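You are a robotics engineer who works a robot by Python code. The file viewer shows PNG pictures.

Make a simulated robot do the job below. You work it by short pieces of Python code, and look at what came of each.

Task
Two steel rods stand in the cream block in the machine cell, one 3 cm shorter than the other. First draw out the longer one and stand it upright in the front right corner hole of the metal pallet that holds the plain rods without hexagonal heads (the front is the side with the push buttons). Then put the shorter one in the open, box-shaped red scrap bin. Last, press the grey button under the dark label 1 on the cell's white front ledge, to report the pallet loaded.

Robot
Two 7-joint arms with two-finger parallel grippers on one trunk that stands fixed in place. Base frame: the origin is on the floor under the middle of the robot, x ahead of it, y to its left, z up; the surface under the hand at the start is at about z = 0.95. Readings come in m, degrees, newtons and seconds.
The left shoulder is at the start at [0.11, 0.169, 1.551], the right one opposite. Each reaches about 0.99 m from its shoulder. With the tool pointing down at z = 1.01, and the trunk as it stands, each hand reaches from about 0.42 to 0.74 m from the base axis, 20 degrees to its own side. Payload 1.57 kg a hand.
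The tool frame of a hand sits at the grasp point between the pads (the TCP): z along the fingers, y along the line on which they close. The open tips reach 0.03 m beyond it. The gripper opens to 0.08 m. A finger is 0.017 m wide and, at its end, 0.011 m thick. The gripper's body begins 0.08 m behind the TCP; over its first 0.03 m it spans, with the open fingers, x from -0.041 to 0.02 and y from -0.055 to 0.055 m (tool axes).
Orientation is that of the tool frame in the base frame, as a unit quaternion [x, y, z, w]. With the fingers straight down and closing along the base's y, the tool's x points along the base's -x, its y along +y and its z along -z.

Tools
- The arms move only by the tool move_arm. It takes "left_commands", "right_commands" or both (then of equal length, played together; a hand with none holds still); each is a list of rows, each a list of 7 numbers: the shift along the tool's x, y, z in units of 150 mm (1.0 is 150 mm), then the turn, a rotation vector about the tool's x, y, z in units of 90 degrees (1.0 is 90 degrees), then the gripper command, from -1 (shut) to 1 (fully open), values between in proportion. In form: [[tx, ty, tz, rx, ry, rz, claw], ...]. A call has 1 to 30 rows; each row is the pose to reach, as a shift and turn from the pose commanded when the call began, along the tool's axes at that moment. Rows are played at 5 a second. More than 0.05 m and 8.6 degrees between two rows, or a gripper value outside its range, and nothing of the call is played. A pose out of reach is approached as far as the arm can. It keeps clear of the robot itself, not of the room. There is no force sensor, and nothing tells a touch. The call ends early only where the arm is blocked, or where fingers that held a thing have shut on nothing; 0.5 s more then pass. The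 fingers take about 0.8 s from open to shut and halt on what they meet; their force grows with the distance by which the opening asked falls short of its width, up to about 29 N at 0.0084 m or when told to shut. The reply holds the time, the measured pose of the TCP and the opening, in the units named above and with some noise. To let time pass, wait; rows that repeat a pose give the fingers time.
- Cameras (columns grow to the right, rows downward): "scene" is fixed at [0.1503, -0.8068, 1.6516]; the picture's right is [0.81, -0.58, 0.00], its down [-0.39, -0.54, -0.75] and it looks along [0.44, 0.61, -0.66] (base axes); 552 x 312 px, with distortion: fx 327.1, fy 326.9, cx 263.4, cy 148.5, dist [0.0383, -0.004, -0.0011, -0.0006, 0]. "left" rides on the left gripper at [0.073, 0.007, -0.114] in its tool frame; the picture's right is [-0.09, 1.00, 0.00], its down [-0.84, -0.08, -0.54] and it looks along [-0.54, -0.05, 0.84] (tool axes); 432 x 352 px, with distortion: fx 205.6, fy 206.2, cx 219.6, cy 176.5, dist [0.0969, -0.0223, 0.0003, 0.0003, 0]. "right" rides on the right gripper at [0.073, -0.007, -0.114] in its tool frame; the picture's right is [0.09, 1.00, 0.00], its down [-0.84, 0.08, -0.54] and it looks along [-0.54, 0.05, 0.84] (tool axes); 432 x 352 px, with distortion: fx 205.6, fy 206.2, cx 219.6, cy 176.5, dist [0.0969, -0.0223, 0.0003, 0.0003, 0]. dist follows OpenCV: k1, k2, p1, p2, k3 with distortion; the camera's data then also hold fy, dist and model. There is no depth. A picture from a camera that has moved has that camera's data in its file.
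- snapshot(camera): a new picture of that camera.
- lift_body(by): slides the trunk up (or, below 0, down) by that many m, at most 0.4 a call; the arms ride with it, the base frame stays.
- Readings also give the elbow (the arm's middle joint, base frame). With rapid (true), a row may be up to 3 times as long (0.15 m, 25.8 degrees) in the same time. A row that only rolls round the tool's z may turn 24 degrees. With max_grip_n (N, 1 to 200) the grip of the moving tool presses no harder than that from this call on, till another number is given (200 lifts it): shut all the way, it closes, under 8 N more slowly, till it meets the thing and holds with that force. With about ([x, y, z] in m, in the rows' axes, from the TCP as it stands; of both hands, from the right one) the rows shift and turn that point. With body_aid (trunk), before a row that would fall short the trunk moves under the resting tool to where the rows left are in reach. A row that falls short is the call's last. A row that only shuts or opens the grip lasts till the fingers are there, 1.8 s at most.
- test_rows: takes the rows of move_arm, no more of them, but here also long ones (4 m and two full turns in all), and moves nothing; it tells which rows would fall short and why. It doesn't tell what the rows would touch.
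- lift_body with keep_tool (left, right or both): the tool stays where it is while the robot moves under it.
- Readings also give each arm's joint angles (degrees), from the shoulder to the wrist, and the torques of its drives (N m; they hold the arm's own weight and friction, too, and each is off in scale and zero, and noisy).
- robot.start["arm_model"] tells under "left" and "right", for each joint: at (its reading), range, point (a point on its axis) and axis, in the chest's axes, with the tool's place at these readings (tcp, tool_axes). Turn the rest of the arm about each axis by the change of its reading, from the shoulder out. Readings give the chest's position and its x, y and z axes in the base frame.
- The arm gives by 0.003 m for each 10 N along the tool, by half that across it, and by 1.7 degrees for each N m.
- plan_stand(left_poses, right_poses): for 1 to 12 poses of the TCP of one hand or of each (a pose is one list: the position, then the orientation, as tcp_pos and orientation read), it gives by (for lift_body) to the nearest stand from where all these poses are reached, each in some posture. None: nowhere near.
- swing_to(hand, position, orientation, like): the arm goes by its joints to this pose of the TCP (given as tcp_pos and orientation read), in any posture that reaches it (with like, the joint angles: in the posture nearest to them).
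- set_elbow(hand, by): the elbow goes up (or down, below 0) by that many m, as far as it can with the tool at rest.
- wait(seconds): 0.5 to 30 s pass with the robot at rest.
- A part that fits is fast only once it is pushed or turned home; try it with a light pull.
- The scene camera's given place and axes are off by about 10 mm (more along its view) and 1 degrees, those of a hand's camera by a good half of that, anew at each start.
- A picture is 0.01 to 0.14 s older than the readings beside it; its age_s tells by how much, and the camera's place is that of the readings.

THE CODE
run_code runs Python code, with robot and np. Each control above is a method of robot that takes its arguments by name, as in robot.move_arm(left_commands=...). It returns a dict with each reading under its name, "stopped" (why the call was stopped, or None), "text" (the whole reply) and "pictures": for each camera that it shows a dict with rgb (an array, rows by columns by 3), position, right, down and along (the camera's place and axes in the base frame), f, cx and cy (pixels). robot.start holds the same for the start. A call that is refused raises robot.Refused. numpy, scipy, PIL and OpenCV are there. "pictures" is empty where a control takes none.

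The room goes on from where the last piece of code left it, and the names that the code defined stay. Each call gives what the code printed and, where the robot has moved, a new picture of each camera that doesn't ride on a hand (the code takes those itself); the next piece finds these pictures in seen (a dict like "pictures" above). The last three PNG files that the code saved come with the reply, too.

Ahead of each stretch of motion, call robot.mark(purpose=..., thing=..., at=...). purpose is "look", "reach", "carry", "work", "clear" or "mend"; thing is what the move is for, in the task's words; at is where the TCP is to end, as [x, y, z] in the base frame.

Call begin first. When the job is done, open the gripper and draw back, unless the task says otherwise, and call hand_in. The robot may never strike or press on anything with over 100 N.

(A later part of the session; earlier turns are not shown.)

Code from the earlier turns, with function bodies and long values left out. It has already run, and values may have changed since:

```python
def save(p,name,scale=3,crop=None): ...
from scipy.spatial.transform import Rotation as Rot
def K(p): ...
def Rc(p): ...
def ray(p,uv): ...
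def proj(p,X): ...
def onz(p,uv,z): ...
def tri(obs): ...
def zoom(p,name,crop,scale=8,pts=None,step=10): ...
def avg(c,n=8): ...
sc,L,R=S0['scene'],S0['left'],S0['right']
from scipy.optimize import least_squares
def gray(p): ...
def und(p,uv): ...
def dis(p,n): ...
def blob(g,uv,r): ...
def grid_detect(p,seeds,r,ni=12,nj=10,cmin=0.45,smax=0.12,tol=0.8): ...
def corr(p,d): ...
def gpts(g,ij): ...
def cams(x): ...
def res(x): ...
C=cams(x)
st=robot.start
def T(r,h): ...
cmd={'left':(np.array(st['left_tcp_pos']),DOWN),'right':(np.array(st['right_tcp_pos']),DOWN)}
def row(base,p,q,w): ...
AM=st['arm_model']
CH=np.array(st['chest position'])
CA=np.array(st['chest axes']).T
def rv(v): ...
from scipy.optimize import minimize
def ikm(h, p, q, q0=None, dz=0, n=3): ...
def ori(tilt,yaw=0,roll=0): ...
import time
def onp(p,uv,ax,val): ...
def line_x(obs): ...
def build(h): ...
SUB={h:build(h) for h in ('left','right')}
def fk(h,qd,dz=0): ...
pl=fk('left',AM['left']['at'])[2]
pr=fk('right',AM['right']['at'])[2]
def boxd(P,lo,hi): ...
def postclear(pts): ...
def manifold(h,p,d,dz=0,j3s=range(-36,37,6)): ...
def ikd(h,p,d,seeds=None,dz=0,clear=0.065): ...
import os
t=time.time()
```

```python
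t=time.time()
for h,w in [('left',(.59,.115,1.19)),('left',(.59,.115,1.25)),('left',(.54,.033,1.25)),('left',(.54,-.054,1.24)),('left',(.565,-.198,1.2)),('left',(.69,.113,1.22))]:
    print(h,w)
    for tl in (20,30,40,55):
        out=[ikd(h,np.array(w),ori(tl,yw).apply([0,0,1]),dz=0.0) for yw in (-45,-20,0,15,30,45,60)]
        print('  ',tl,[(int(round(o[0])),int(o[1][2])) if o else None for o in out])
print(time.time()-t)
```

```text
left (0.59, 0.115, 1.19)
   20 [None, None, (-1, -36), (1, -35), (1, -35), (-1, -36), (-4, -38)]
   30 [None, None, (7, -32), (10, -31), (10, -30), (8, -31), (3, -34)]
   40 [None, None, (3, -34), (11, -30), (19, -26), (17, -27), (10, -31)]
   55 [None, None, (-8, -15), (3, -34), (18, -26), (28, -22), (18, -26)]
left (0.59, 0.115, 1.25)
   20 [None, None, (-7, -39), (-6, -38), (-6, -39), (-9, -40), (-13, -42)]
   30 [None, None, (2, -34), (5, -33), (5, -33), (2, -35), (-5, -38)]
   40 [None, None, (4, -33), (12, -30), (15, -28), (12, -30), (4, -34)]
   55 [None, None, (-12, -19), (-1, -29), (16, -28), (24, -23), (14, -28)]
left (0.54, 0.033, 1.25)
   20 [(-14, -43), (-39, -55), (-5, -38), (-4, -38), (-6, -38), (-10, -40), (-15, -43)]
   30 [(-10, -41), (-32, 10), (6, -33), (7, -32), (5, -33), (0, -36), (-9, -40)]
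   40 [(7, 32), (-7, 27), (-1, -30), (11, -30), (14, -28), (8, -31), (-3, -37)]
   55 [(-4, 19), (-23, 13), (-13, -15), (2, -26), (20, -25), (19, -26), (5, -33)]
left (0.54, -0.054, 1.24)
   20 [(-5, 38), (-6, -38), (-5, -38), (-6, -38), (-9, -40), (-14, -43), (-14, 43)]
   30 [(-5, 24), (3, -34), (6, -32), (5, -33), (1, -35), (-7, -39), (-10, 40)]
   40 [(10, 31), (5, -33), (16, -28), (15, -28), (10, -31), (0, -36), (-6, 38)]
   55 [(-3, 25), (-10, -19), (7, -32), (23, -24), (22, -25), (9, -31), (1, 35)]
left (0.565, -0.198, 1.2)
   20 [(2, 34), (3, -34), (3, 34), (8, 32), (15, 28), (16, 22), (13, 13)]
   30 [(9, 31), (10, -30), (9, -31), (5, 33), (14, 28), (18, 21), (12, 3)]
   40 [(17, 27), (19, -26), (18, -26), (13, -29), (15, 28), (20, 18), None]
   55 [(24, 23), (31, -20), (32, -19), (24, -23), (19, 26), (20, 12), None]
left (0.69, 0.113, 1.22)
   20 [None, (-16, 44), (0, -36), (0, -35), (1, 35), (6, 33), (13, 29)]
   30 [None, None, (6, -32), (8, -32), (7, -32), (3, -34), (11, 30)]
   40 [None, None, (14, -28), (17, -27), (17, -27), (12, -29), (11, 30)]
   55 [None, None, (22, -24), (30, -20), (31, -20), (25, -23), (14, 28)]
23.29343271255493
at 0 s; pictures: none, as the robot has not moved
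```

```python
from scipy.interpolate import PchipInterpolator
cw={'left':0.08,'right':0.08}
def path(h,wps,v=0.028,w=5.5,n=None,start=None):
    p0,q0=cmd[h] if start is None else start[:2]; w0=cw[h] if start is None else start[2]
    X=[np.r_[p0,0,0,0,w0]]+[np.r_[p,(q0.inv()*q).as_rotvec(),g] for p,q,g in wps]; X=np.array(X)
    def cost(X):
        D=np.diff(X,axis=0); return np.maximum(np.hypot(np.linalg.norm(D[:,:3],axis=1)/v,0.7*np.degrees(np.linalg.norm(D[:,3:6],axis=1))/w),np.degrees(np.linalg.norm(D[:,3:6],axis=1))/w)+1e-6
    s=np.r_[0,np.cumsum(cost(X))]; f=PchipInterpolator(s,X); ss=np.linspace(0,s[-1],400); Y=f(ss); a=np.r_[0,np.cumsum(cost(Y))]
    if n is None: n=int(np.ceil(a[-1]+1.5))
    wt=np.minimum(1,np.minimum(np.arange(1,n+1),np.arange(n,0,-1))/2.5); u=np.cumsum(wt)/wt.sum()
    Z=f(np.interp(u*a[-1],a,ss))
    return [(z[:3],q0*Rot.from_rotvec(z[3:6]),z[6]) for z in Z]
def rows(h,P): return [row(cmd[h],*w) for w in P]
def test(**kw):
    r=robot.test_rows(**{h+'_commands':rows(h,P) for h,P in kw.items()}); print(r['text'])
LOG=[st]
def go(opts={},**kw):
    r=robot.move_arm(**{h+'_commands':rows(h,P) for h,P in kw.items()},**opts)
    for h,P in kw.items():
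        cmd[h]=(np.array(P[-1][0]),P[-1][1]); cw[h]=P[-1][2]
        p,q=T(r,h); print(h,'err mm',(p-cmd[h][0])*1000,'deg',np.degrees((q*cmd[h][1].inv()).as_rotvec()))
    LOG.append(r); print(r['stopped']); print(r['text']); return r
def loop(h,p,q,q0,dz=0):
    # feasible stretch of the self-motion near q0: (best margin, min clearance, max clearance)
    m=AM[h]; lo,hi=np.array(m['range']).T; mult=np.linalg.norm(m['axis'],axis=1); Rq=q.as_matrix()
    def f(x):
        P,Rr,_=fk(h,x/mult,dz); return np.r_[(P-p)*200,np.degrees(Rot.from_matrix(Rr@Rq.T).as_rotvec())]
    def J(x): f0=f(x); return np.array([(f(x+e*1e-3)-f0)/1e-3 for e in np.eye(7)]).T
    def pr_(x,k=3):
        for i in range(k):
            d=np.linalg.pinv(J(x))@f(x); x=x-d*min(1,25/(np.linalg.norm(d)+1e-9))
        return x
    x0=pr_(np.array(q0)*mult,10); out=[]
    for sg in (1,-1):
        x=x0.copy(); nprev=np.linalg.svd(J(x))[2][-1]*sg
        for k in range(14):
            out.append((np.minimum(x-lo*mult,hi*mult-x).min(),postclear(fk(h,x/mult,dz)[2]),x/mult))
            nn=np.linalg.svd(J(x))[2][-1]; nn*=np.sign(nn@nprev); nprev=nn; x=pr_(x+5*nn,1)
    b=max(out,key=lambda o:o[0]); ok=[o[1] for o in out if o[0]>min(-3,b[0]-1)]
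    return b[0],min(ok),b[1],b[2]
QA=ori(32,17)
P1=path('left',[((.562,.107,1.262),QA,.045)])
test(left=P1)
q_=np.array(st['left_joint angles'])
chk=P1+[(np.array(w),o,0) for w,o in [((.59,.115,1.145),QA),((.59,.115,1.205),QA),((.525,.04,1.22),QA),((.525,-.06,1.22),ori(32,8)),((.565,-.198,1.16),ori(32,0)),((.565,-.198,1.11),ori(32,0))]]
for p_,o_,g_ in chk:
    a,b,c,q_=loop('left',p_,o_,q_); print(p_,round(a,1),round(b,3),round(c,3),np.round(q_))
```

```text
left hand would fall short: row 3, 4, 5, 6, 7, 8, 9 (row 3: joint 3, 6 at its end (1 is at the shoulder); short by 0.007 m and 2.0 degrees; another posture of the arm reaches the last pose; with body_aid the robot looks for a place from which the rows are in reach)
[0.6657 0.0426 1.286 ] 1.3 0.065 0.065 [ 26.  37. -25.   3.  15. -38.  30.]
[0.6538 0.0499 1.2833] 2.3 0.058 0.058 [ 37.  36. -32.   5.  14. -38.  35.]
[0.639  0.0591 1.2798] -5.7 0.057 0.067 [ 45.  32. -39.  10.  -2. -41.  37.]
[0.6242 0.0683 1.2764] -17.0 0.132 0.132 [ 37.  23. -45.  16. -50. -44.  17.]
[0.6094 0.0776 1.273 ] -11.9 0.135 0.135 [ 17.  19. -41.  22. -79. -43.  -3.]
[0.5946 0.0868 1.2696] -6.3 0.128 0.128 [  3.  18. -38.  26. -90. -41. -12.]
[0.5798 0.096  1.2661] -0.2 0.123 0.123 [ -7.  17. -35.  29. -96. -39. -17.]
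[0.5679 0.1033 1.2634] 4.4 0.12 0.12 [-14.  17. -33.  32. -99. -38. -20.]
[0.562 0.107 1.262] 6.5 0.119 0.119 [ -17.   17.  -33.   33. -101.  -37.  -21.]
[0.59  0.115 1.145] 14.6 0.109 0.109 [-12.  10. -29.  32. -76. -34. -11.]
[0.59  0.115 1.205] 10.7 0.109 0.109 [-12.  13. -31.  32. -86. -35. -16.]
[0.525 0.04  1.22 ] 11.2 0.193 0.193 [ -34.   14.  -30.   34. -100.  -35.  -10.]
[ 0.525 -0.06   1.22 ] 9.9 0.278 0.278 [-36.  14. -31.  30. -94. -36.  -0.]
[ 0.565 -0.198  1.16 ] 14.8 0.27 0.284 [-25.  15. -28.  20. -66. -34.  27.]
[ 0.565 -0.198  1.11 ] 20.2 0.278 0.292 [-27.  14. -24.  20. -62. -32.  30.]
at 0 s; pictures: scene
```

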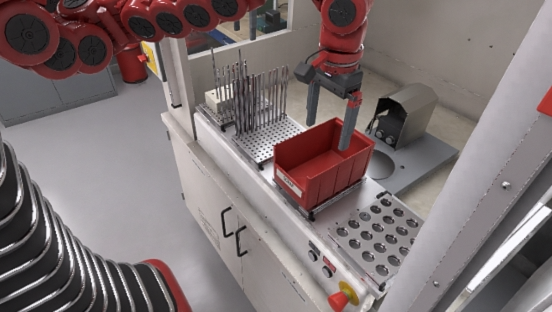

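```python
def ik(h,p,q,q0,dz=0): return loop(h,np.array(p),q,q0,dz)
def dense(h,qd,dz=0):
    P,Rr,pts=fk(h,qd,dz); pts=np.vstack([pts,P-Rr[:,2]*.1])
    return np.concatenate([np.linspace(a,b,4) for a,b in zip(pts[:-1],pts[1:])])
def armdist(ql,qr):
    A=dense('left',ql);B=dense('right',qr); return np.linalg.norm(A[:,None]-B[None],axis=2).min()
qr0=np.array(st['right_joint angles']); ql0=np.array(st['left_joint angles'])
q_=np.array([-17,17,-33,33,-101,-37,-21.])
for p_,o_,g_ in chk[-7:]:
    a,b,c,q_=loop('left',p_,o_,q_); pts=fk('left',q_)[2]; print(p_,round(a,1),'armdist',round(armdist(q_,qr0),3),pts[5],pts[7],pts[9])
qa=ik('left',(.562,.107,1.262),QA,[-17,17,-33,33,-101,-37,-21.])[3]
for s in np.linspace(0,1,11):
    q_=ql0+(qa-ql0)*s; P,Rr,pts=fk('left',q_); print(P,Rr[:,2],round(postclear(pts),3),round(armdist(q_,qr0),3))
for p_,o_,g_ in chk[-7:]:
    print(p_,robot.plan_stand(left_poses=[list(p_)+list(o_.as_quat())])['text'])
```

```text
[0.562 0.107 1.262] 6.5 armdist 0.115 [0.223  0.1005 1.2947] [ 0.2453 -0.0072  1.2901] [ 0.3134 -0.043   1.3697]
[0.59  0.115 1.145] 14.7 armdist 0.203 [0.1822 0.1254 1.2605] [0.2167 0.0268 1.2248] [ 0.3121 -0.0101  1.2679]
[0.59  0.115 1.205] 10.7 armdist 0.168 [0.2067 0.1178 1.2757] [0.2415 0.015  1.2553] [ 0.3265 -0.0209  1.3169]
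[0.525 0.04  1.22 ] 11.2 armdist 0.09 [0.187  0.083  1.2795] [ 0.1858 -0.0253  1.2615] [ 0.2522 -0.0799  1.3308]
[ 0.525 -0.06   1.22 ] 9.9 armdist 0.053 [0.184  0.0788 1.2809] [ 0.1737 -0.0302  1.2631] [ 0.2313 -0.1017  1.3261]
[ 0.565 -0.198  1.16 ] 14.8 armdist 0.094 [0.2088 0.0926 1.2858] [ 0.2235 -0.0154  1.2555] [ 0.2799 -0.1082  1.2891]
[ 0.565 -0.198  1.11 ] 20.2 armdist 0.137 [0.1983 0.0963 1.2765] [ 0.2157 -0.0071  1.2339] [ 0.2767 -0.1008  1.2544]
[0.6686 0.038  1.2898] [ 0.0017 -0.0025 -1.    ] 0.071 0.315
[0.6943 0.007  1.3019] [ 0.1809  0.0286 -0.9831] 0.098 0.294
[ 0.7121 -0.0235  1.3232] [ 0.3491  0.0242 -0.9368] 0.121 0.265
[ 0.7208 -0.0474  1.3496] [ 0.4928  0.0016 -0.8702] 0.143 0.236
[ 0.7208 -0.0598  1.3757] [ 0.6048 -0.0214 -0.7961] 0.165 0.207
[ 0.7135 -0.0575  1.3952] [ 0.6831 -0.0305 -0.7298] 0.185 0.18
[ 0.7001 -0.0404  1.4024] [ 0.7274 -0.0188 -0.686 ] 0.203 0.156
[ 0.6806 -0.0108  1.3928] [ 0.7367  0.0133 -0.6761] 0.213 0.137
[0.6532 0.0269 1.3645] [ 0.7071  0.0594 -0.7046] 0.182 0.123
[0.6149 0.0676 1.3192] [ 0.6325  0.1099 -0.7668] 0.149 0.117
[0.562 0.107 1.262] [ 0.5068  0.1549 -0.8481] 0.119 0.115
[0.562 0.107 1.262] by: 0.0
[0.59  0.115 1.145] by: 0.0
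[0.59  0.115 1.205] by: 0.0
[0.525 0.04  1.22 ] by: None
[ 0.525 -0.06   1.22 ] by: None
[ 0.565 -0.198  1.16 ] by: 0.0
[ 0.565 -0.198  1.11 ] by: 0.0
at 0 s; pictures: scene
```

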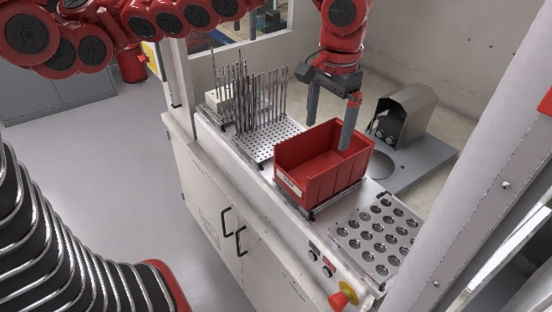

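```python
def ikg(h,p,q,seeds=None,dz=0):
    b=ikd(h,np.array(p,float),q.apply([0,0,1]),seeds=seeds,dz=dz)
    if b is None: return None
    qd=b[1].copy(); Rr=fk(h,qd,dz)[1]; a=np.degrees(Rot.from_matrix(Rr.T@q.as_matrix()).as_rotvec()[2])
    qd[6]=a*(-1 if h=='left' else 1)
    return b[0],qd
for w in [(.492,-.499,.886),(.44,-.499,.89),(.45,-.5,1.0),(.47,-.5,1.1),(.5,-.5,1.2)]:
    print(w)
    for tl,yw in ((45,0),(60,0),(75,0),(90,0),(60,15),(75,15),(75,-20)):
        o=ikg('right',w,ori(tl,yw))
        if o: print('  ',tl,yw,round(o[0]),np.round(o[1]),fk('right',o[1])[2][9])
```

```text
(0.492, -0.499, 0.886)
   45 0 54 [ 47.   5.   9.  18.  57. -21. -64.] [ 0.1859 -0.356   1.0916]
   60 0 59 [ 55.   5.   7.  15.  77. -19. -90.] [ 0.1692 -0.3479  1.0723]
   75 0 52 [  52.    8.    8.    7.  108.  -22. -124.] [ 0.171  -0.364   1.0669]
   60 15 44 [  43.   10.   13.    7.   90.  -24. -111.] [ 0.1967 -0.4091  1.1083]
   75 -20 69 [  65.    2.   -2.   14.   95.  -14. -116.] [ 0.1722 -0.2715  1.0397]
(0.44, -0.499, 0.89)
   45 0 50 [ 53.   3.  11.  20.  62. -22. -65.] [ 0.1415 -0.3481  1.089 ]
   60 0 53 [ 59.   3.   9.  16.  81. -21. -90.] [ 0.1271 -0.3388  1.0703]
   75 0 48 [  51.    5.   12.    9.  114.  -23. -121.] [ 0.1271 -0.3542  1.0644]
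   60 15 40 [  45.    8.   16.    9.   94.  -26. -108.] [ 0.149  -0.4001  1.1019]
   75 -20 69 [  69.    0.    1.   16.   95.  -16. -111.] [ 0.1348 -0.259   1.037 ]
(0.45, -0.5, 1.0)
   45 0 38 [ 55.   3.  17.  26.  68. -26. -43.] [ 0.1282 -0.3754  1.1354]
   60 0 47 [ 61.   2.  13.  24.  78. -23. -62.] [ 0.1119 -0.3487  1.1037]
   75 0 50 [ 63.   2.  11.  20.  96. -22. -86.] [ 0.1055 -0.3351  1.0806]
   90 0 44 [  59.    4.   11.   14.  120.  -24. -112.] [ 0.1109 -0.3388  1.0652]
   60 15 36 [ 53.   6.  18.  19.  93. -27. -79.] [ 0.1213 -0.4012  1.1289]
   75 15 34 [  48.    6.   19.   13.  112.  -28. -100.] [ 0.1189 -0.4001  1.1132]
   75 -20 49 [ 55.  -3.  11.  25.  86. -11. -68.] [ 0.0933 -0.2742  1.072 ]
(0.47, -0.5, 1.1)
   45 0 30 [ 55.   6.  21.  29.  76. -29. -27.] [ 0.138  -0.4147  1.1934]
   60 0 36 [ 61.   4.  18.  28.  82. -25. -41.] [ 0.1123 -0.3854  1.1535]
   75 0 45 [ 64.   2.  13.  26.  91. -22. -61.] [ 0.1069 -0.3557  1.1153]
   90 0 52 [ 64.   2.  10.  22. 108. -22. -85.] [ 0.1126 -0.3377  1.087 ]
   60 15 32 [ 56.   7.  20.  23.  95. -28. -60.] [ 0.1259 -0.4247  1.1715]
   75 15 36 [ 57.   6.  18.  20. 107. -27. -76.] [ 0.1167 -0.4099  1.1402]
   75 -20 28 [ 53.  -2.  22.  30.  67. -11. -22.] [ 0.0793 -0.3217  1.1278]
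(0.5, -0.5, 1.2)
   45 0 22 [ 51.  11.  25.  29.  85. -32. -14.] [ 0.1687 -0.4531  1.2661]
   60 0 29 [ 58.   8.  22.  30.  86. -26. -23.] [ 0.1358 -0.43    1.2175]
   75 0 33 [ 60.   5.  19.  29.  93. -21. -38.] [ 0.1178 -0.401   1.1731]
   90 0 43 [ 60.   3.  14.  26. 104. -19. -61.] [ 0.1219 -0.3715  1.1299]
   60 15 28 [ 54.  11.  22.  25.  98. -30. -44.] [ 0.1517 -0.4574  1.2288]
   75 15 36 [ 58.   9.  18.  23. 104. -27. -56.] [ 0.1389 -0.4382  1.1842]
   75 -20 12 [ 55.   2.  30.  34.  60. -14.  10.] [ 0.0962 -0.3747  1.1983]
at 0 s; pictures: none, as the robot has not moved
```

```python
def line_z(obs):
    A=[];b=[]
    for p,uv in obs:
        o,d=ray(p,uv); n=np.array([d[1],-d[0]]); n/=np.linalg.norm(n); A.append(n); b.append(n@o[:2])
    return np.linalg.lstsq(np.array(A),np.array(b),rcond=None)[0]
print('right post back edge',line_z([(C['r'],(0,110)),(C['s'],(380,312)),(C['s'],(547,0))]))
for uv in [(0,110),(0,76),(0,61),(0,29),(80,53),(74,30)]: print(uv,onp(C['r'],uv,1,-.68),onp(C['r'],uv,1,-.72))
print('screw on lower ledge',tri([(C['s'],(300.8,273.7)),(C['r'],(218.5,55.2))]))
print('lower ledge front',onz(C['r'],(218,43),.815))
print('estop tip',tri([(C['s'],(333.5,304)),(C['r'],(152,35))]))
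print('label',tri([(C['s'],(314,247.3)),(C['r'],(212.3,72.5))]))
print('ledge top',onp(C['s'],(324,248),0,.53))
zoom(R,'a.png',(0,0,240,200),5,step=20)
```

```text
right post back edge [ 0.5478 -0.694 ]
(0, 110) [ 0.5423 -0.68    1.2001] [ 0.5581 -0.72    1.1593]
(0, 76) [ 0.5162 -0.68    1.185 ] [ 0.5267 -0.72    1.1411]
(0, 61) [ 0.5049 -0.68    1.1784] [ 0.5131 -0.72    1.1332]
(0, 29) [ 0.4812 -0.68    1.1645] [ 0.4846 -0.72    1.1164]
(80, 53) [ 0.5041 -0.68    1.0517] [ 0.5122 -0.72    0.9809]
(74, 30) [ 0.4785 -0.68    1.0513] [ 0.4814 -0.72    0.9803]
screw on lower ledge (array([ 0.5004, -0.4877,  0.7953]), [np.float64(9.974715006363046e-05), np.float64(9.974715006360956e-05)])
lower ledge front [ 0.4759 -0.4907  0.815 ]
estop tip (array([ 0.4753, -0.6224,  0.8896]), [np.float64(0.0005012968560506439), np.float64(0.0005012968560506142)])
label (array([ 0.5242, -0.4971,  0.9172]), [np.float64(0.00027301733352900933), np.float64(0.00027301733352908555)])
ledge top [ 0.53   -0.5238  0.9434]
at 0 s; pictures: a.png
```

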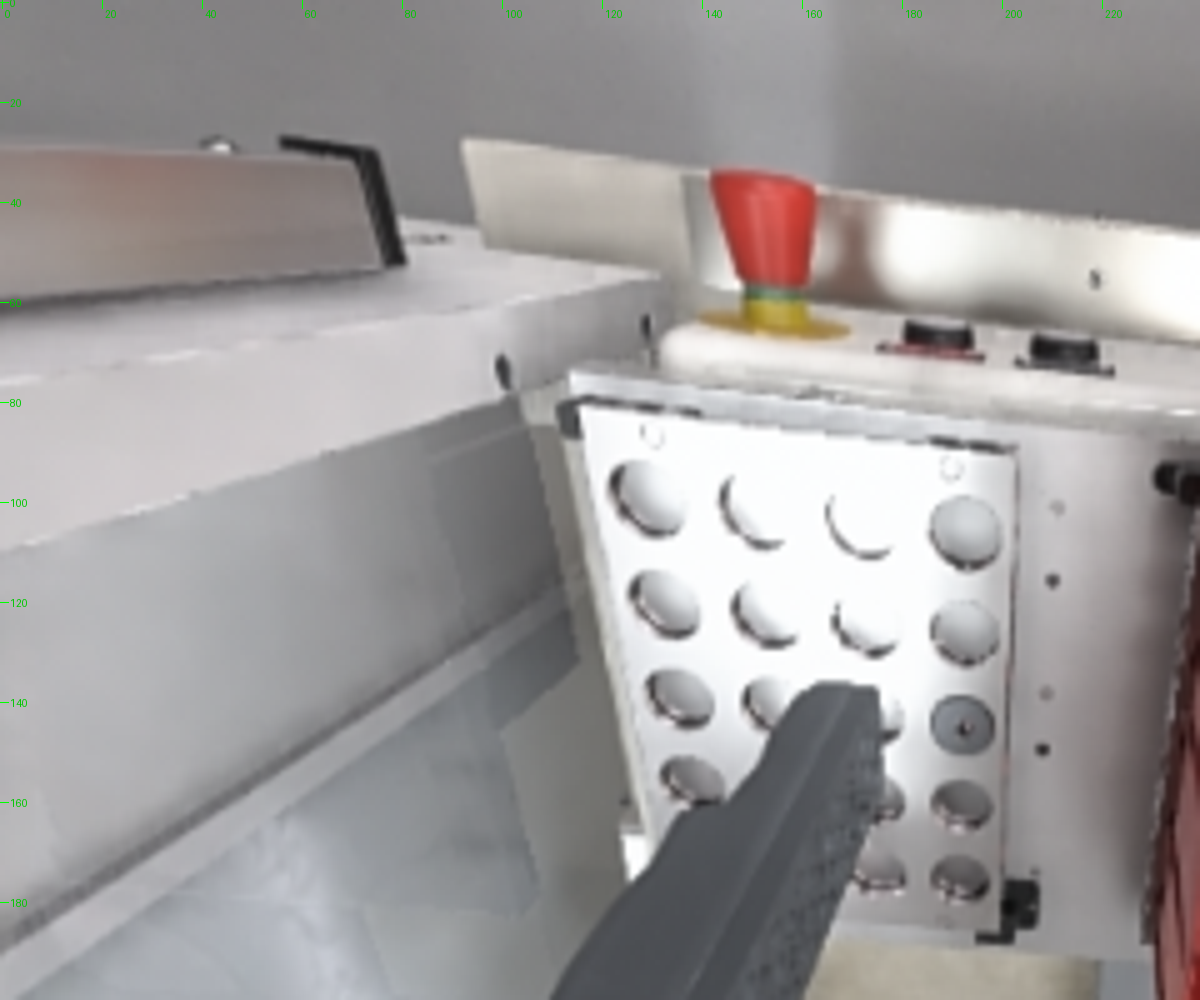

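```python
def fkv(h,Q,dz=0):
    m=AM[h]; Q=np.atleast_2d(Q); N=len(Q); Rm=np.tile(np.eye(3),(N,1,1)); t=np.zeros((N,3)); pts=[]; last=-1
    for i,P,U in SUB[h]:
        pts.append(Rm@P+t)
        if i!=last: Ri=Rot.from_rotvec(np.radians(Q[:,i]-m['at'][i])[:,None]*U).as_matrix(); last=i
        t=t+np.einsum('nij,nj->ni',Rm,P-Ri@P); Rm=Rm@Ri
    o=CH+[0,0,dz]
    return (Rm@np.array(m['tcp'])+t)@CA.T+o, CA@Rm@np.array(m['tool_axes']).T, np.stack(pts,1)@CA.T+o
OBS={'lpost':((.505,.2,0),(.55,.5,3)),'lcurt':((.47,.225,.95),(.52,.28,3)),'rpost':((.51,-1.0,0),(.55,-.68,3)),'rcurt':((.47,-.77,.95),(.52,-.70,3)),
 'table':((.52,-.7,0),(.79,.21,.985)),'ledge':((.472,-1,0),(.55,.5,.81)),'estop':((.47,-.66,.85),(.53,-.59,.93)),
 'binL':((.54,-.29,.97),(.777,-.283,1.11)),'binR':((.54,-.434,.97),(.777,-.427,1.11)),'binB':((.765,-.434,.97),(.777,-.283,1.11)),'binF':((.54,-.434,.97),(.547,-.283,1.052)),
 'plain':((.555,-.078,.97),(.765,-.045,1.192)),'hex':((.555,.022,.97),(.68,.044,1.192)),'block':((.575,.095,.97),(.74,.175,1.03)),'A':((.584,.11,1),(.596,.122,1.222)),'B':((.684,.106,1),(.696,.118,1.193))}
HS=np.array([[0,0,.02,.013],[0,0,0,.014],[0,0,-.025,.017],[0,0,-.05,.02],[-.01,.025,-.1,.035],[-.01,-.025,-.1,.035],[.078,0,-.122,.03]])
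def spheres(h,Q,w=0.0):
    P,Rr,pts=fkv(h,Q); H=np.vstack([HS[:4]+[0,w/2,0,0],HS[:4]-[0,w/2,0,0],HS[4:]])
    hs=P[:,None]+np.einsum('nij,kj->nki',Rr,H[:,:3])
    return np.concatenate([pts,hs],1),np.r_[np.full(6,.06),np.full(9,.05),H[:,3]],P,Rr
def clear(h,Q,w=0.0,skip=()):
    S_,rad,_,_=spheres(h,Q,w)
    return {k:(boxd(S_,*b)-rad).min(1) for k,b in OBS.items() if k not in skip}
def trajopt(h,qa,qb,N=14,w=0.04,skip=(),mg=4,cl=0.03,wj=0.12,extra=None,init=None):
    m=AM[h]; lo,hi=np.array(m['range']).T; mult=np.linalg.norm(m['axis'],axis=1)
    def full(x): return np.vstack([qa,x.reshape(-1,7),qb])
    def f(x):
        Q=full(x); S_,rad,P,Rr=spheres(h,Q,w)
        F=np.c_[P,Rr.reshape(-1,9)*0.12,np.radians(Q*mult)*wj]
        r=[np.diff(F,axis=0).ravel(),np.diff(F,2,axis=0).ravel()*1.5]
        for k,b in OBS.items():
            if k not in skip: r.append(5*np.maximum(0,cl-(boxd(S_[1:-1],*b)-rad)).max(1))
        if extra: r.append(extra(Q,P,Rr))
        return np.concatenate(r)
    l=np.tile(lo+mg/mult,N-1);u=np.tile(hi-mg/mult,N-1)
    x0=np.clip((np.linspace(qa,qb,N+1) if init is None else init)[1:-1].ravel(),l+1e-3,u-1e-3)
    return full(least_squares(f,x0,bounds=(l,u),max_nfev=60).x)
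def report(h,Q,w=0.04,skip=()):
    P,Rr,_=fkv(h,Q); c=clear(h,Q,w,skip)
    for i in range(len(Q)):
        k=min(c,key=lambda k:c[k][i]); z=Rr[i][:,2]
        print(np.round(P[i],3),'tilt %.0f az %.0f'%(np.degrees(np.arccos(-z[2])),np.degrees(np.arctan2(z[1],z[0]))),np.round(Q[i]),k,round(c[k][i],3))
def frompath(h,Q,pg,qg,wg,**kw):
    P,Rr,_=fkv(h,Q); s=np.linspace(0,1,len(Q)); d0=cmd[h][0]-P[0]; d1=np.array(pg)-P[-1]
    wps=[(P[i]+d0*(1-s[i])+d1*s[i],Rot.from_matrix(Rr[i]),cw[h]+(wg-cw[h])*s[i]) for i in range(1,len(Q)-1)]+[(pg,qg,wg)]
    return path(h,wps,**kw)
pL1,oL1=(.588,.113,1.275),ori(36,17)
qa=ik('left',pL1,oL1,[-17,17,-33,33,-101,-37,-21.])[3]
QL=trajopt('left',ql0,qa,wj=0.06); report('left',QL)
pR1,oR1=(.46,-.52,1.09),ori(55,18)
qb=ikg('right',pR1,oR1)[1]
QR=trajopt('right',qr0,qb,wj=0.06,cl=.06); report('right',QR)
print([round(armdist(a,b),2) for a,b in zip(QL,QR)])
PL=frompath('left',QL,pL1,oL1,.045,n=26); PR=frompath('right',QR,pR1,oR1,0,n=26)
test(left=PL,right=PR)
```

```text
code17:40: RuntimeWarning: invalid value encountered in arccos
  print(np.round(P[i],3),'tilt %.0f az %.0f'%(np.degrees(np.arccos(-z[2])),np.degrees(np.arctan2(z[1],z[0]))),np.round(Q[i]),k,round(c[k][i],3))
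[0.669 0.038 1.29 ] tilt nan az -57 [ 20.  35. -21.   4.  12. -40.  27.] lpost 0.025
[0.683 0.037 1.28 ] tilt 6 az 18 [ 24.  35. -25.   4.   9. -38.  29.] lpost 0.03
[0.695 0.037 1.273] tilt 11 az 18 [ 26.  34. -27.   6.   2. -37.  30.] lpost 0.034
[0.703 0.04  1.267] tilt 15 az 17 [ 28.  32. -30.   7.  -7. -37.  30.] lcurt 0.04
[0.71  0.043 1.262] tilt 19 az 16 [ 29.  29. -32.   9. -18. -38.  28.] hex 0.049
[0.714 0.047 1.258] tilt 23 az 15 [ 28.  26. -33.  11. -30. -38.  24.] hex 0.05
[0.714 0.051 1.257] tilt 26 az 15 [ 25.  24. -34.  14. -42. -38.  20.] B 0.049
[0.709 0.057 1.257] tilt 28 az 16 [ 21.  22. -34.  16. -52. -38.  14.] B 0.045
[0.698 0.064 1.259] tilt 30 az 16 [ 16.  20. -34.  18. -61. -38.   8.] B 0.042
[0.684 0.072 1.263] tilt 31 az 16 [ 11.  19. -34.  21. -68. -38.   3.] B 0.042
[0.667 0.08  1.266] tilt 32 az 17 [  6.  18. -33.  23. -74. -38.  -2.] B 0.046
[0.649 0.088 1.27 ] tilt 33 az 17 [  1.  17. -33.  26. -80. -37.  -7.] hex 0.054
[0.63  0.097 1.273] tilt 34 az 17 [ -5.  17. -32.  28. -85. -37. -11.] A 0.04
[0.61  0.105 1.275] tilt 35 az 17 [-10.  17. -31.  30. -89. -37. -16.] A 0.03
[0.588 0.113 1.275] tilt 36 az 17 [-15.  17. -31.  32. -94. -36. -20.] A 0.026
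[ 0.528 -0.474  1.29 ] tilt nan az -18 [-21.  37.  35.   6. -24. -40. -59.] rpost 0.146
[ 0.544 -0.493  1.262] tilt 2 az -41 [-17.  36.  34.   5. -17. -38. -59.] binR 0.124
[ 0.552 -0.508  1.239] tilt 4 az -14 [-14.  34.  34.   5.  -8. -37. -60.] binR 0.108
[ 0.556 -0.519  1.22 ] tilt 7 az 2 [-10.  31.  34.   6.   2. -37. -61.] binR 0.098
[ 0.557 -0.528  1.202] tilt 11 az 11 [ -7.  29.  34.   7.  13. -37. -61.] rpost 0.09
[ 0.556 -0.535  1.186] tilt 14 az 17 [ -3.  27.  34.   8.  25. -38. -61.] rpost 0.079
[ 0.553 -0.541  1.172] tilt 18 az 20 [  1.  24.  34.   9.  37. -38. -61.] rpost 0.068
[ 0.546 -0.544  1.159] tilt 22 az 22 [  6.  22.  34.  10.  49. -38. -59.] rpost 0.063
[ 0.538 -0.544  1.148] tilt 26 az 24 [ 12.  20.  33.  12.  61. -37. -58.] rpost 0.061
[ 0.527 -0.543  1.137] tilt 31 az 24 [ 19.  17.  32.  13.  71. -37. -56.] rpost 0.06
[ 0.515 -0.541  1.127] tilt 35 az 24 [ 26.  16.  30.  15.  79. -35. -56.] rpost 0.064
[ 0.503 -0.537  1.117] tilt 40 az 23 [ 32.  14.  29.  17.  85. -34. -57.] binR 0.072
[ 0.489 -0.532  1.108] tilt 45 az 21 [ 39.  12.  27.  18.  90. -33. -58.] binR 0.073
[ 0.475 -0.527  1.099] tilt 50 az 20 [ 45.  10.  25.  20.  93. -31. -61.] binR 0.076
[ 0.46 -0.52  1.09] tilt 55 az 18 [ 51.   9.  23.  21.  96. -30. -65.] binR 0.081
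[np.float64(0.32), np.float64(0.33), np.float64(0.33), np.float64(0.34), np.float64(0.34), np.float64(0.33), np.float64(0.32), np.float64(0.31), np.float64(0.3), np.float64(0.29), np.float64(0.28), np.float64(0.27), np.float64(0.26), np.float64(0.25), np.float64(0.23)]
every row is in reach
at 0 s; pictures: scene
```

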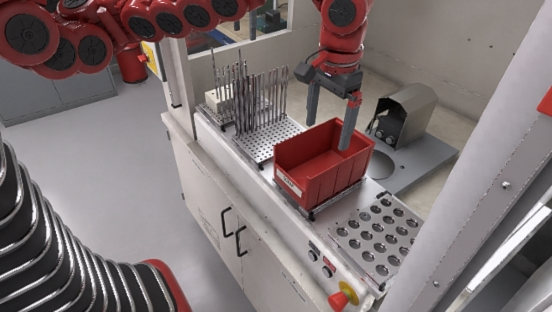

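```python
Pq,Rq,_=fkv('left',QL)
for i in range(len(QL)):
    a,b,c,q_=loop('left',Pq[i],Rot.from_matrix(Rq[i]),QL[i]); print(i,round(a,1),round(b,3),round(c,3),end=' | ')
print()
rest=[(np.array(w),o,0.0) for w,o in [((.59,.115,1.145),QA),((.59,.115,1.205),QA),((.55,.09,1.21),QA),((.525,.04,1.21),QA),((.525,-.01,1.205),ori(32,12)),((.525,-.06,1.2),ori(32,8)),((.54,-.13,1.18),ori(32,4)),((.565,-.198,1.16),ori(32,0)),((.565,-.198,1.11),ori(32,0))]]
a=PL[1::2]+rest; b=PR[1::2]+[PR[-1]]*len(rest)
print(len(PL[1::2]))
test(left=a,right=b)
q_=qa
for p_,o_,g_ in rest:
    a_,b_,c_,q_=loop('left',p_,o_,q_); c=clear('left',q_,.03,skip=('A',)); k=min(c,key=lambda k:c[k][0]); print(p_,round(a_,1),'armdist',round(armdist(q_,qb),3),k,c[k])
```

```text
0 0.6 0.07 0.071 | 1 4.0 0.075 0.076 | 2 7.1 0.076 0.076 | 3 9.0 0.076 0.079 | 4 7.0 0.076 0.087 | 5 4.4 0.076 0.106 | 6 4.0 0.112 0.134 | 7 4.0 0.15 0.158 | 8 4.0 0.167 0.17 | 9 4.0 0.163 0.163 | 10 4.2 0.15 0.15 | 11 4.6 0.139 0.139 | 12 5.3 0.129 0.129 | 13 6.3 0.121 0.121 | 14 7.6 0.114 0.114 | 
13
every row is in reach
[0.59  0.115 1.145] 14.2 armdist 0.247 hex [0.02]
[0.59  0.115 1.205] 10.3 armdist 0.24 lpost [0.0391]
[0.55 0.09 1.21] 10.9 armdist 0.196 hex [0.0218]
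[0.525 0.04  1.21 ] 11.8 armdist 0.162 hex [0.0025]
[ 0.525 -0.01   1.205] 10.7 armdist 0.149 hex [0.0143]
[ 0.525 -0.06   1.2  ] 10.3 armdist 0.142 plain [0.0044]
[ 0.54 -0.13  1.18] 11.6 armdist 0.146 plain [0.0237]
[ 0.565 -0.198  1.16 ] 15.2 armdist 0.172 binL [0.0644]
[ 0.565 -0.198  1.11 ] 20.6 armdist 0.18 binL [0.056]
at 0 s; pictures: scene
```

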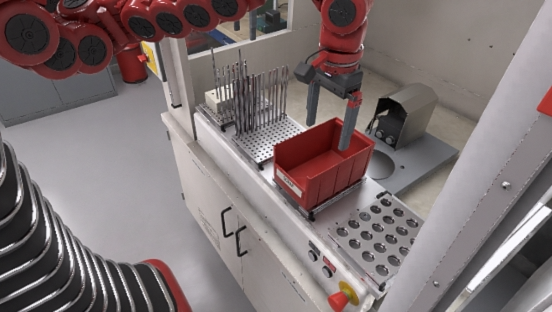

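```python
PL=frompath('left',QL,pL1,oL1,.045,n=20); PR=frompath('right',QR,pR1,oR1,0,n=20)
r=robot.test_rows(left_commands=rows('left',PL),right_commands=rows('right',PR)); print(r['text'])
assert 'every row' in r['text']
robot.mark(purpose='reach',thing='the longer steel rod in the cream block',at=list(pL1))
r1=go(left=PL,right=PR)
print(r1['pictures'].keys())
S1={c:avg(c,4) for c in ['scene','left','right']}
for c in S1: save(S1[c],c+'.png',3); print(S1[c]['position'])
```

```text
every row is in reach
left err mm [112.6 -49.6 -15.7] deg [ 2.4051  7.226  -7.5252]
right err mm [ 91.  -24.   69.4] deg [-4.4037 34.1541 -4.9828]
None
clock: 3.9
left_tcp_pos: [0.7006, 0.0634, 1.2593]
left_orientation: [-0.069, 0.964, 0.054, 0.251]
left_grip_width: 0.0599
left_joint angles: [20.2, 20.0, -36.8, 17.6, -62.1, -37.4, 9.9]
left_joint torques: [-0.33, 11.84, -3.67, 2.26, -0.35, 0.41, -0.02]
left_elbow: [0.4168, 0.0465, 1.3724]
right_tcp_pos: [0.551, -0.544, 1.1594]
right_orientation: [-0.091, 0.979, 0.057, 0.176]
right_grip_width: 0.036
right_joint angles: [-2.2, 37.5, 36.4, -3.3, 0.0, -28.2, -79.8]
right_joint torques: [-0.23, 8.47, -3.32, 2.51, 0.72, 0.16, -0.22]
right_elbow: [0.3749, -0.4105, 1.4522]
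right hand out of reach, approached as far as the arm can: row 11 (row 11: joint 2, 3 at its end (1 is at the shoulder); short by 0.013 m and 4.0 degrees)
left joints allow a turn about the tool's z of: [180.0, -160.0]
right joints allow a turn about the tool's z of: [250.0, -90.0]
trunk travel left (down, up): [-0.865, 0.025]
chest position: [0.0042, -0.0017, 1.4656]
chest axes: [[1.0, 0.0, -0.003], [0.0, 1.0, 0.0012], [0.003, -0.0012, 1.0]]
dict_keys([])
[ 0.1503 -0.8068  1.6516]
[0.5812 0.0462 1.322 ]
[ 0.4471 -0.5795  1.2419]
at 4 s; pictures: scene, scene.png, left.png, right.png
```

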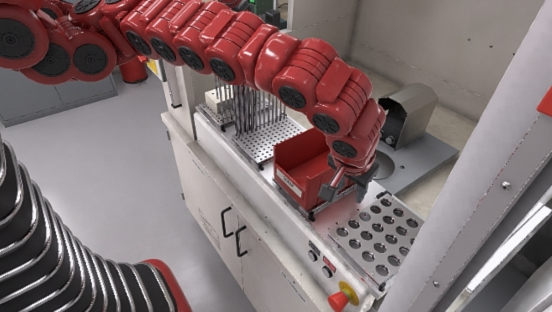

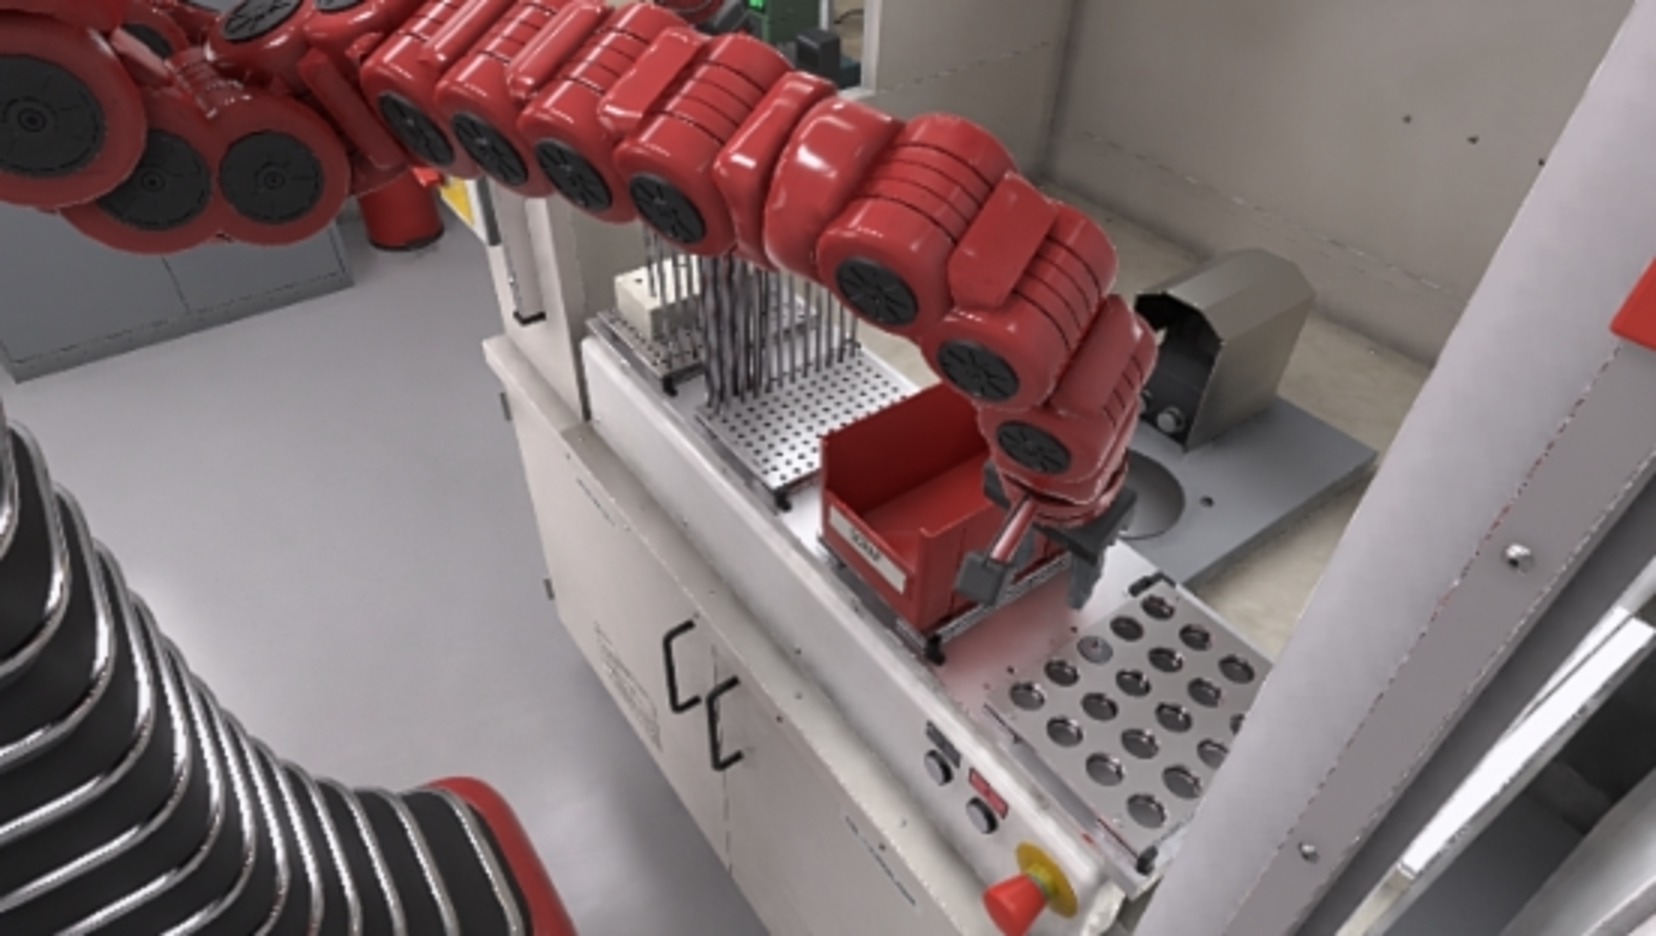

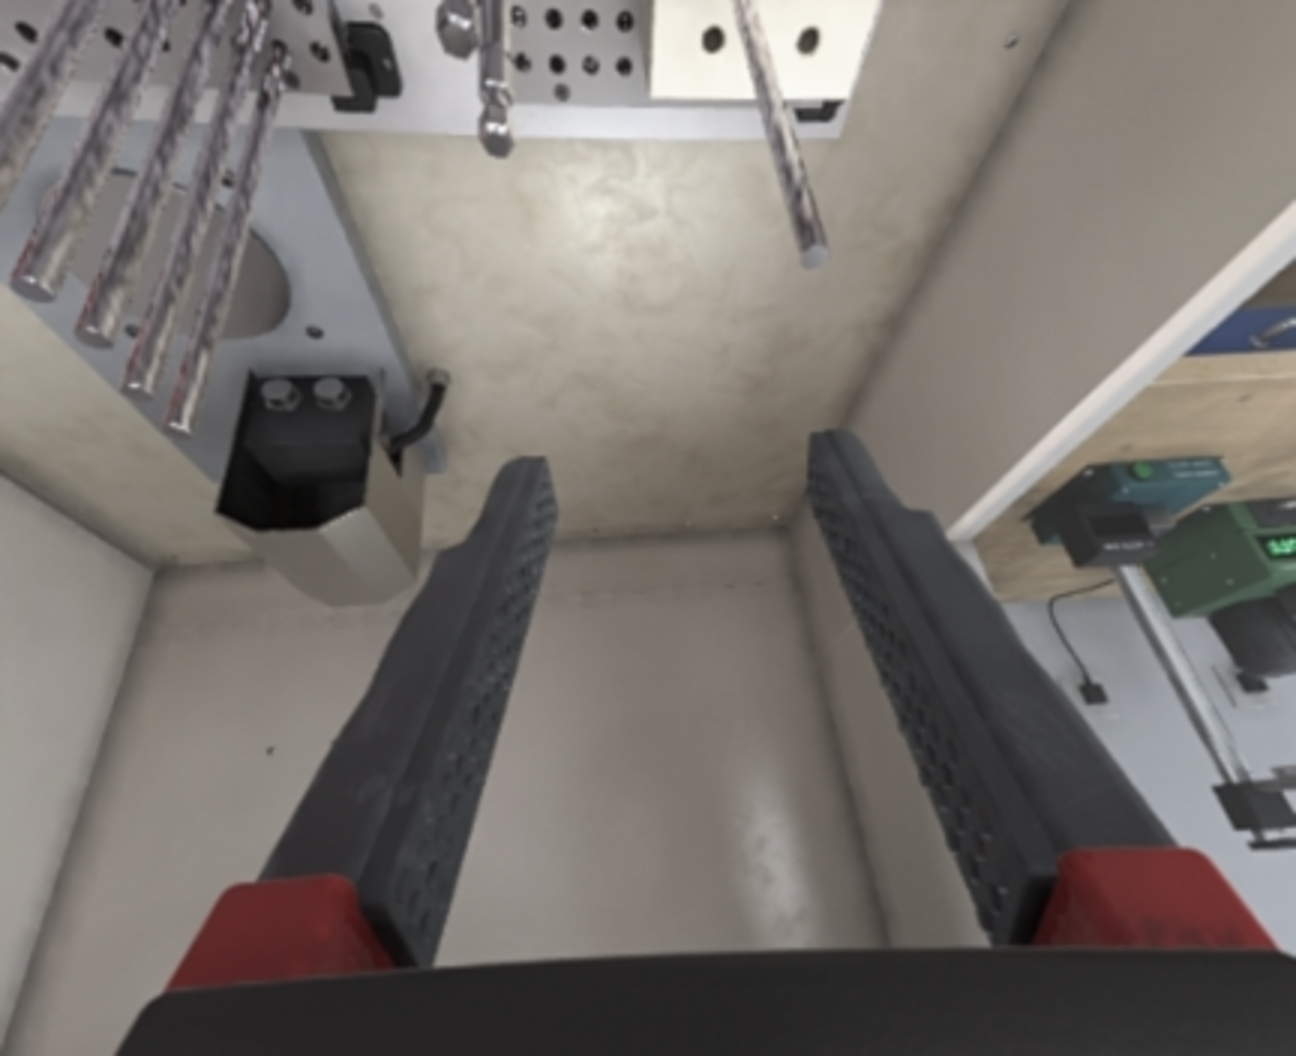

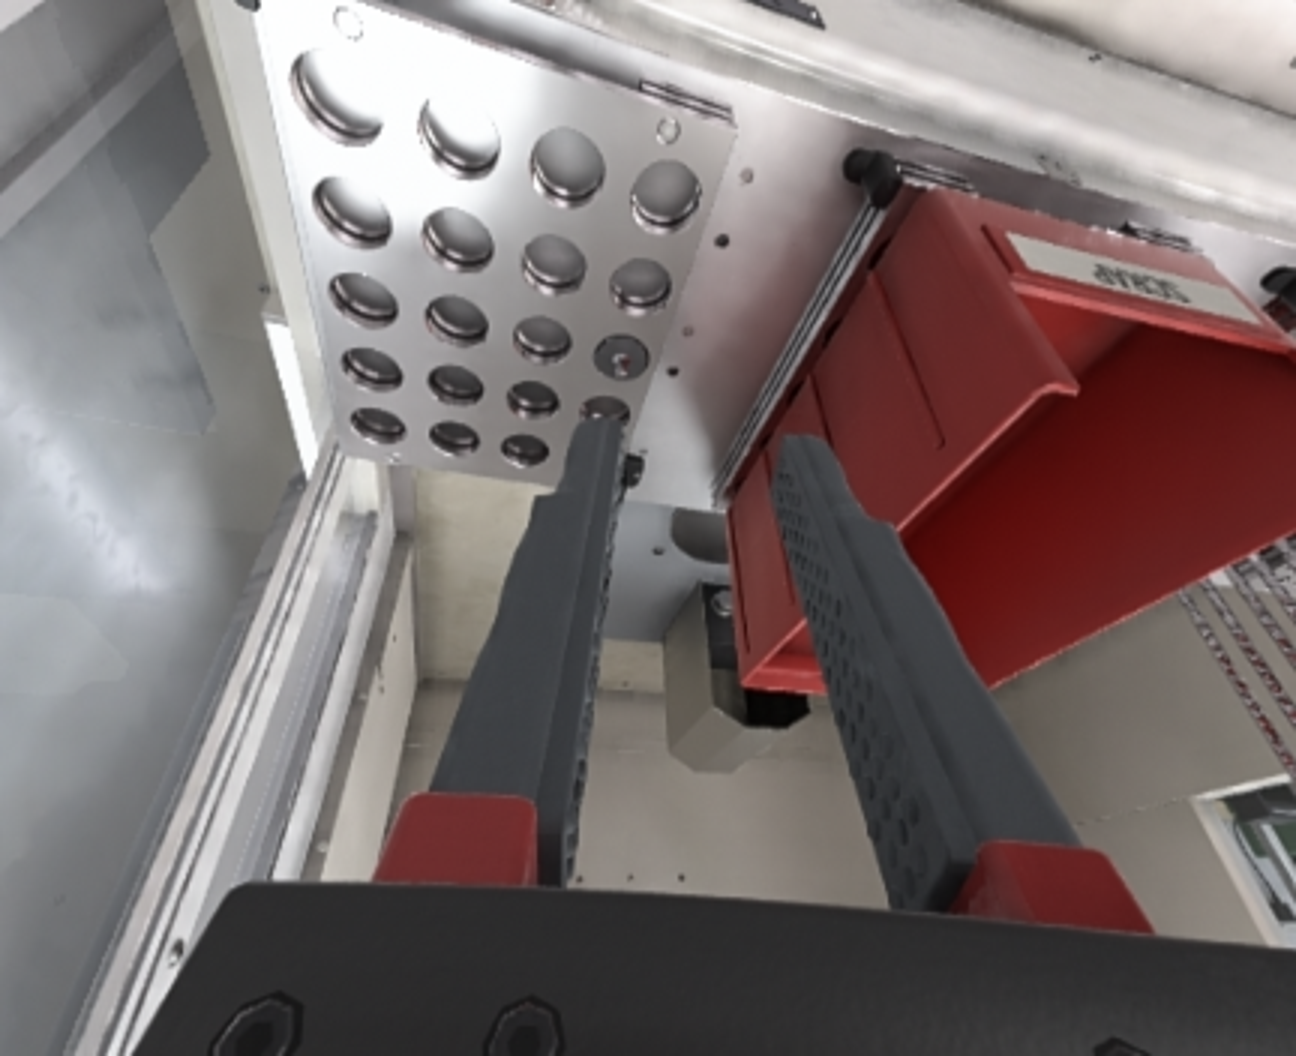

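```python
print(PL[10][0],PL[10][1].as_quat(),PL[10][2]); print(PR[10][0],PR[10][1].as_quat())
cmd['left']=(PL[10][0],PL[10][1]); cw['left']=PL[10][2]
cmd['right']=T(r1,'right'); cw['right']=PR[10][2]
ql=np.array(r1['left_joint angles']); qr=np.array(r1['right_joint angles'])
print(fk('left',ql)[0],fk('right',qr)[0])
report('right',np.linspace(qr,qb,12))
QR2=trajopt('right',qr,qb,wj=0.15,cl=.06,mg=8,N=12); report('right',QR2)
Pq,Rq,_=fkv('right',QR2)
for i in range(len(QR2)):
    a,b,c,q_=loop('right',Pq[i],Rot.from_matrix(Rq[i]),QR2[i]); print(i,round(a,1),np.round(q_))
```

```text
[0.7012 0.0634 1.2578] [-0.0682  0.9641  0.0535  0.2511] 0.06033548608462083
[ 0.5432 -0.5441  1.1495] [-0.1022  0.971   0.0642  0.2062]
[0.6959 0.0643 1.2631] [ 0.5468 -0.5431  1.1642]
[ 0.547 -0.543  1.164] tilt 21 az 23 [ -2.  38.  36.  -3.   0. -28. -80.] rpost 0.062
[ 0.533 -0.603  1.173] tilt 23 az 4 [  3.  35.  35.  -1.   9. -28. -78.] rpost 0.015
[ 0.519 -0.653  1.183] tilt 26 az -10 [  8.  32.  34.   1.  17. -29. -77.] rpost -0.008
[ 0.508 -0.691  1.191] tilt 30 az -19 [ 12.  30.  33.   3.  26. -29. -76.] rcurt -0.033
[ 0.5   -0.715  1.194] tilt 33 az -23 [ 17.  27.  31.   5.  35. -29. -74.] rcurt -0.021
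[ 0.495 -0.725  1.19 ] tilt 36 az -23 [ 22.  24.  30.   8.  43. -29. -73.] rcurt -0.017
[ 0.491 -0.722  1.179] tilt 39 az -21 [ 27.  22.  29.  10.  52. -29. -71.] rcurt -0.017
[ 0.489 -0.705  1.161] tilt 41 az -16 [ 32.  19.  28.  12.  61. -29. -70.] rcurt -0.017
[ 0.485 -0.675  1.139] tilt 43 az -8 [ 37.  17.  26.  14.  70. -30. -69.] rcurt -0.01
[ 0.479 -0.633  1.117] tilt 45 az 0 [ 42.  14.  25.  16.  78. -30. -67.] rpost 0.018
[ 0.471 -0.58   1.099] tilt 49 az 9 [ 46.  11.  24.  18.  87. -30. -66.] rcurt 0.07
[ 0.46 -0.52  1.09] tilt 55 az 18 [ 51.   9.  23.  21.  96. -30. -65.] binR 0.081
[ 0.547 -0.543  1.164] tilt 21 az 23 [ -2.  38.  36.  -3.   0. -28. -80.] rpost 0.062
[ 0.54  -0.542  1.139] tilt 14 az 35 [  1.  34.  32.  -1.   4. -31. -77.] rpost 0.059
[ 0.525 -0.542  1.115] tilt 10 az 48 [  1.  30.  31.   1.   9. -33. -75.] rpost 0.06
[ 0.507 -0.544  1.094] tilt 9 az 60 [  1.  27.  31.   3.  16. -34. -74.] rpost 0.06
[ 0.486 -0.549  1.075] tilt 9 az 65 [  3.  24.  32.   5.  24. -36. -73.] rpost 0.058
[ 0.467 -0.558  1.06 ] tilt 10 az 60 [  6.  21.  32.   7.  34. -36. -72.] rpost 0.058
[ 0.455 -0.567  1.048] tilt 13 az 46 [ 11.  19.  32.   9.  44. -36. -70.] rpost 0.058
[ 0.449 -0.57   1.046] tilt 18 az 37 [ 17.  17.  31.  11.  55. -36. -69.] rcurt 0.059
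[ 0.449 -0.568  1.049] tilt 24 az 31 [ 24.  15.  30.  13.  66. -36. -67.] table 0.06
[ 0.452 -0.561  1.056] tilt 31 az 27 [ 31.  14.  29.  15.  75. -35. -66.] table 0.06
[ 0.456 -0.55   1.065] tilt 39 az 23 [ 38.  12.  27.  17.  83. -34. -65.] table 0.065
[ 0.458 -0.536  1.076] tilt 47 az 21 [ 45.  10.  25.  19.  90. -32. -64.] table 0.074
[ 0.46 -0.52  1.09] tilt 55 az 18 [ 51.   9.  23.  21.  96. -30. -65.] binR 0.081
0 -0.7 [ -2.  27.  36.   6.  33. -36. -70.]
1 8.6 [  1.  27.  32.   5.  22. -36. -71.]
2 11.3 [  3.  33.  30.  -2.   1. -30. -76.]
3 11.3 [  4.  33.  30.  -3.  -1. -29. -76.]
4 10.3 [  5.  33.  31.  -4.  -2. -28. -78.]
5 8.0 [  6.  21.  32.   7.  34. -36. -72.]
6 8.0 [ 11.  19.  32.   9.  44. -36. -70.]
7 8.0 [ 17.  17.  31.  11.  55. -36. -69.]
8 9.2 [ 24.  15.  30.  13.  66. -36. -67.]
9 12.0 [ 31.  14.  29.  15.  75. -35. -66.]
10 16.0 [ 38.  12.  27.  17.  83. -34. -65.]
11 20.9 [ 45.  10.  25.  19.  90. -32. -64.]
12 26.4 [ 51.   9.  23.  21.  96. -30. -65.]
at 4 s; pictures: none, as the robot has not moved
```

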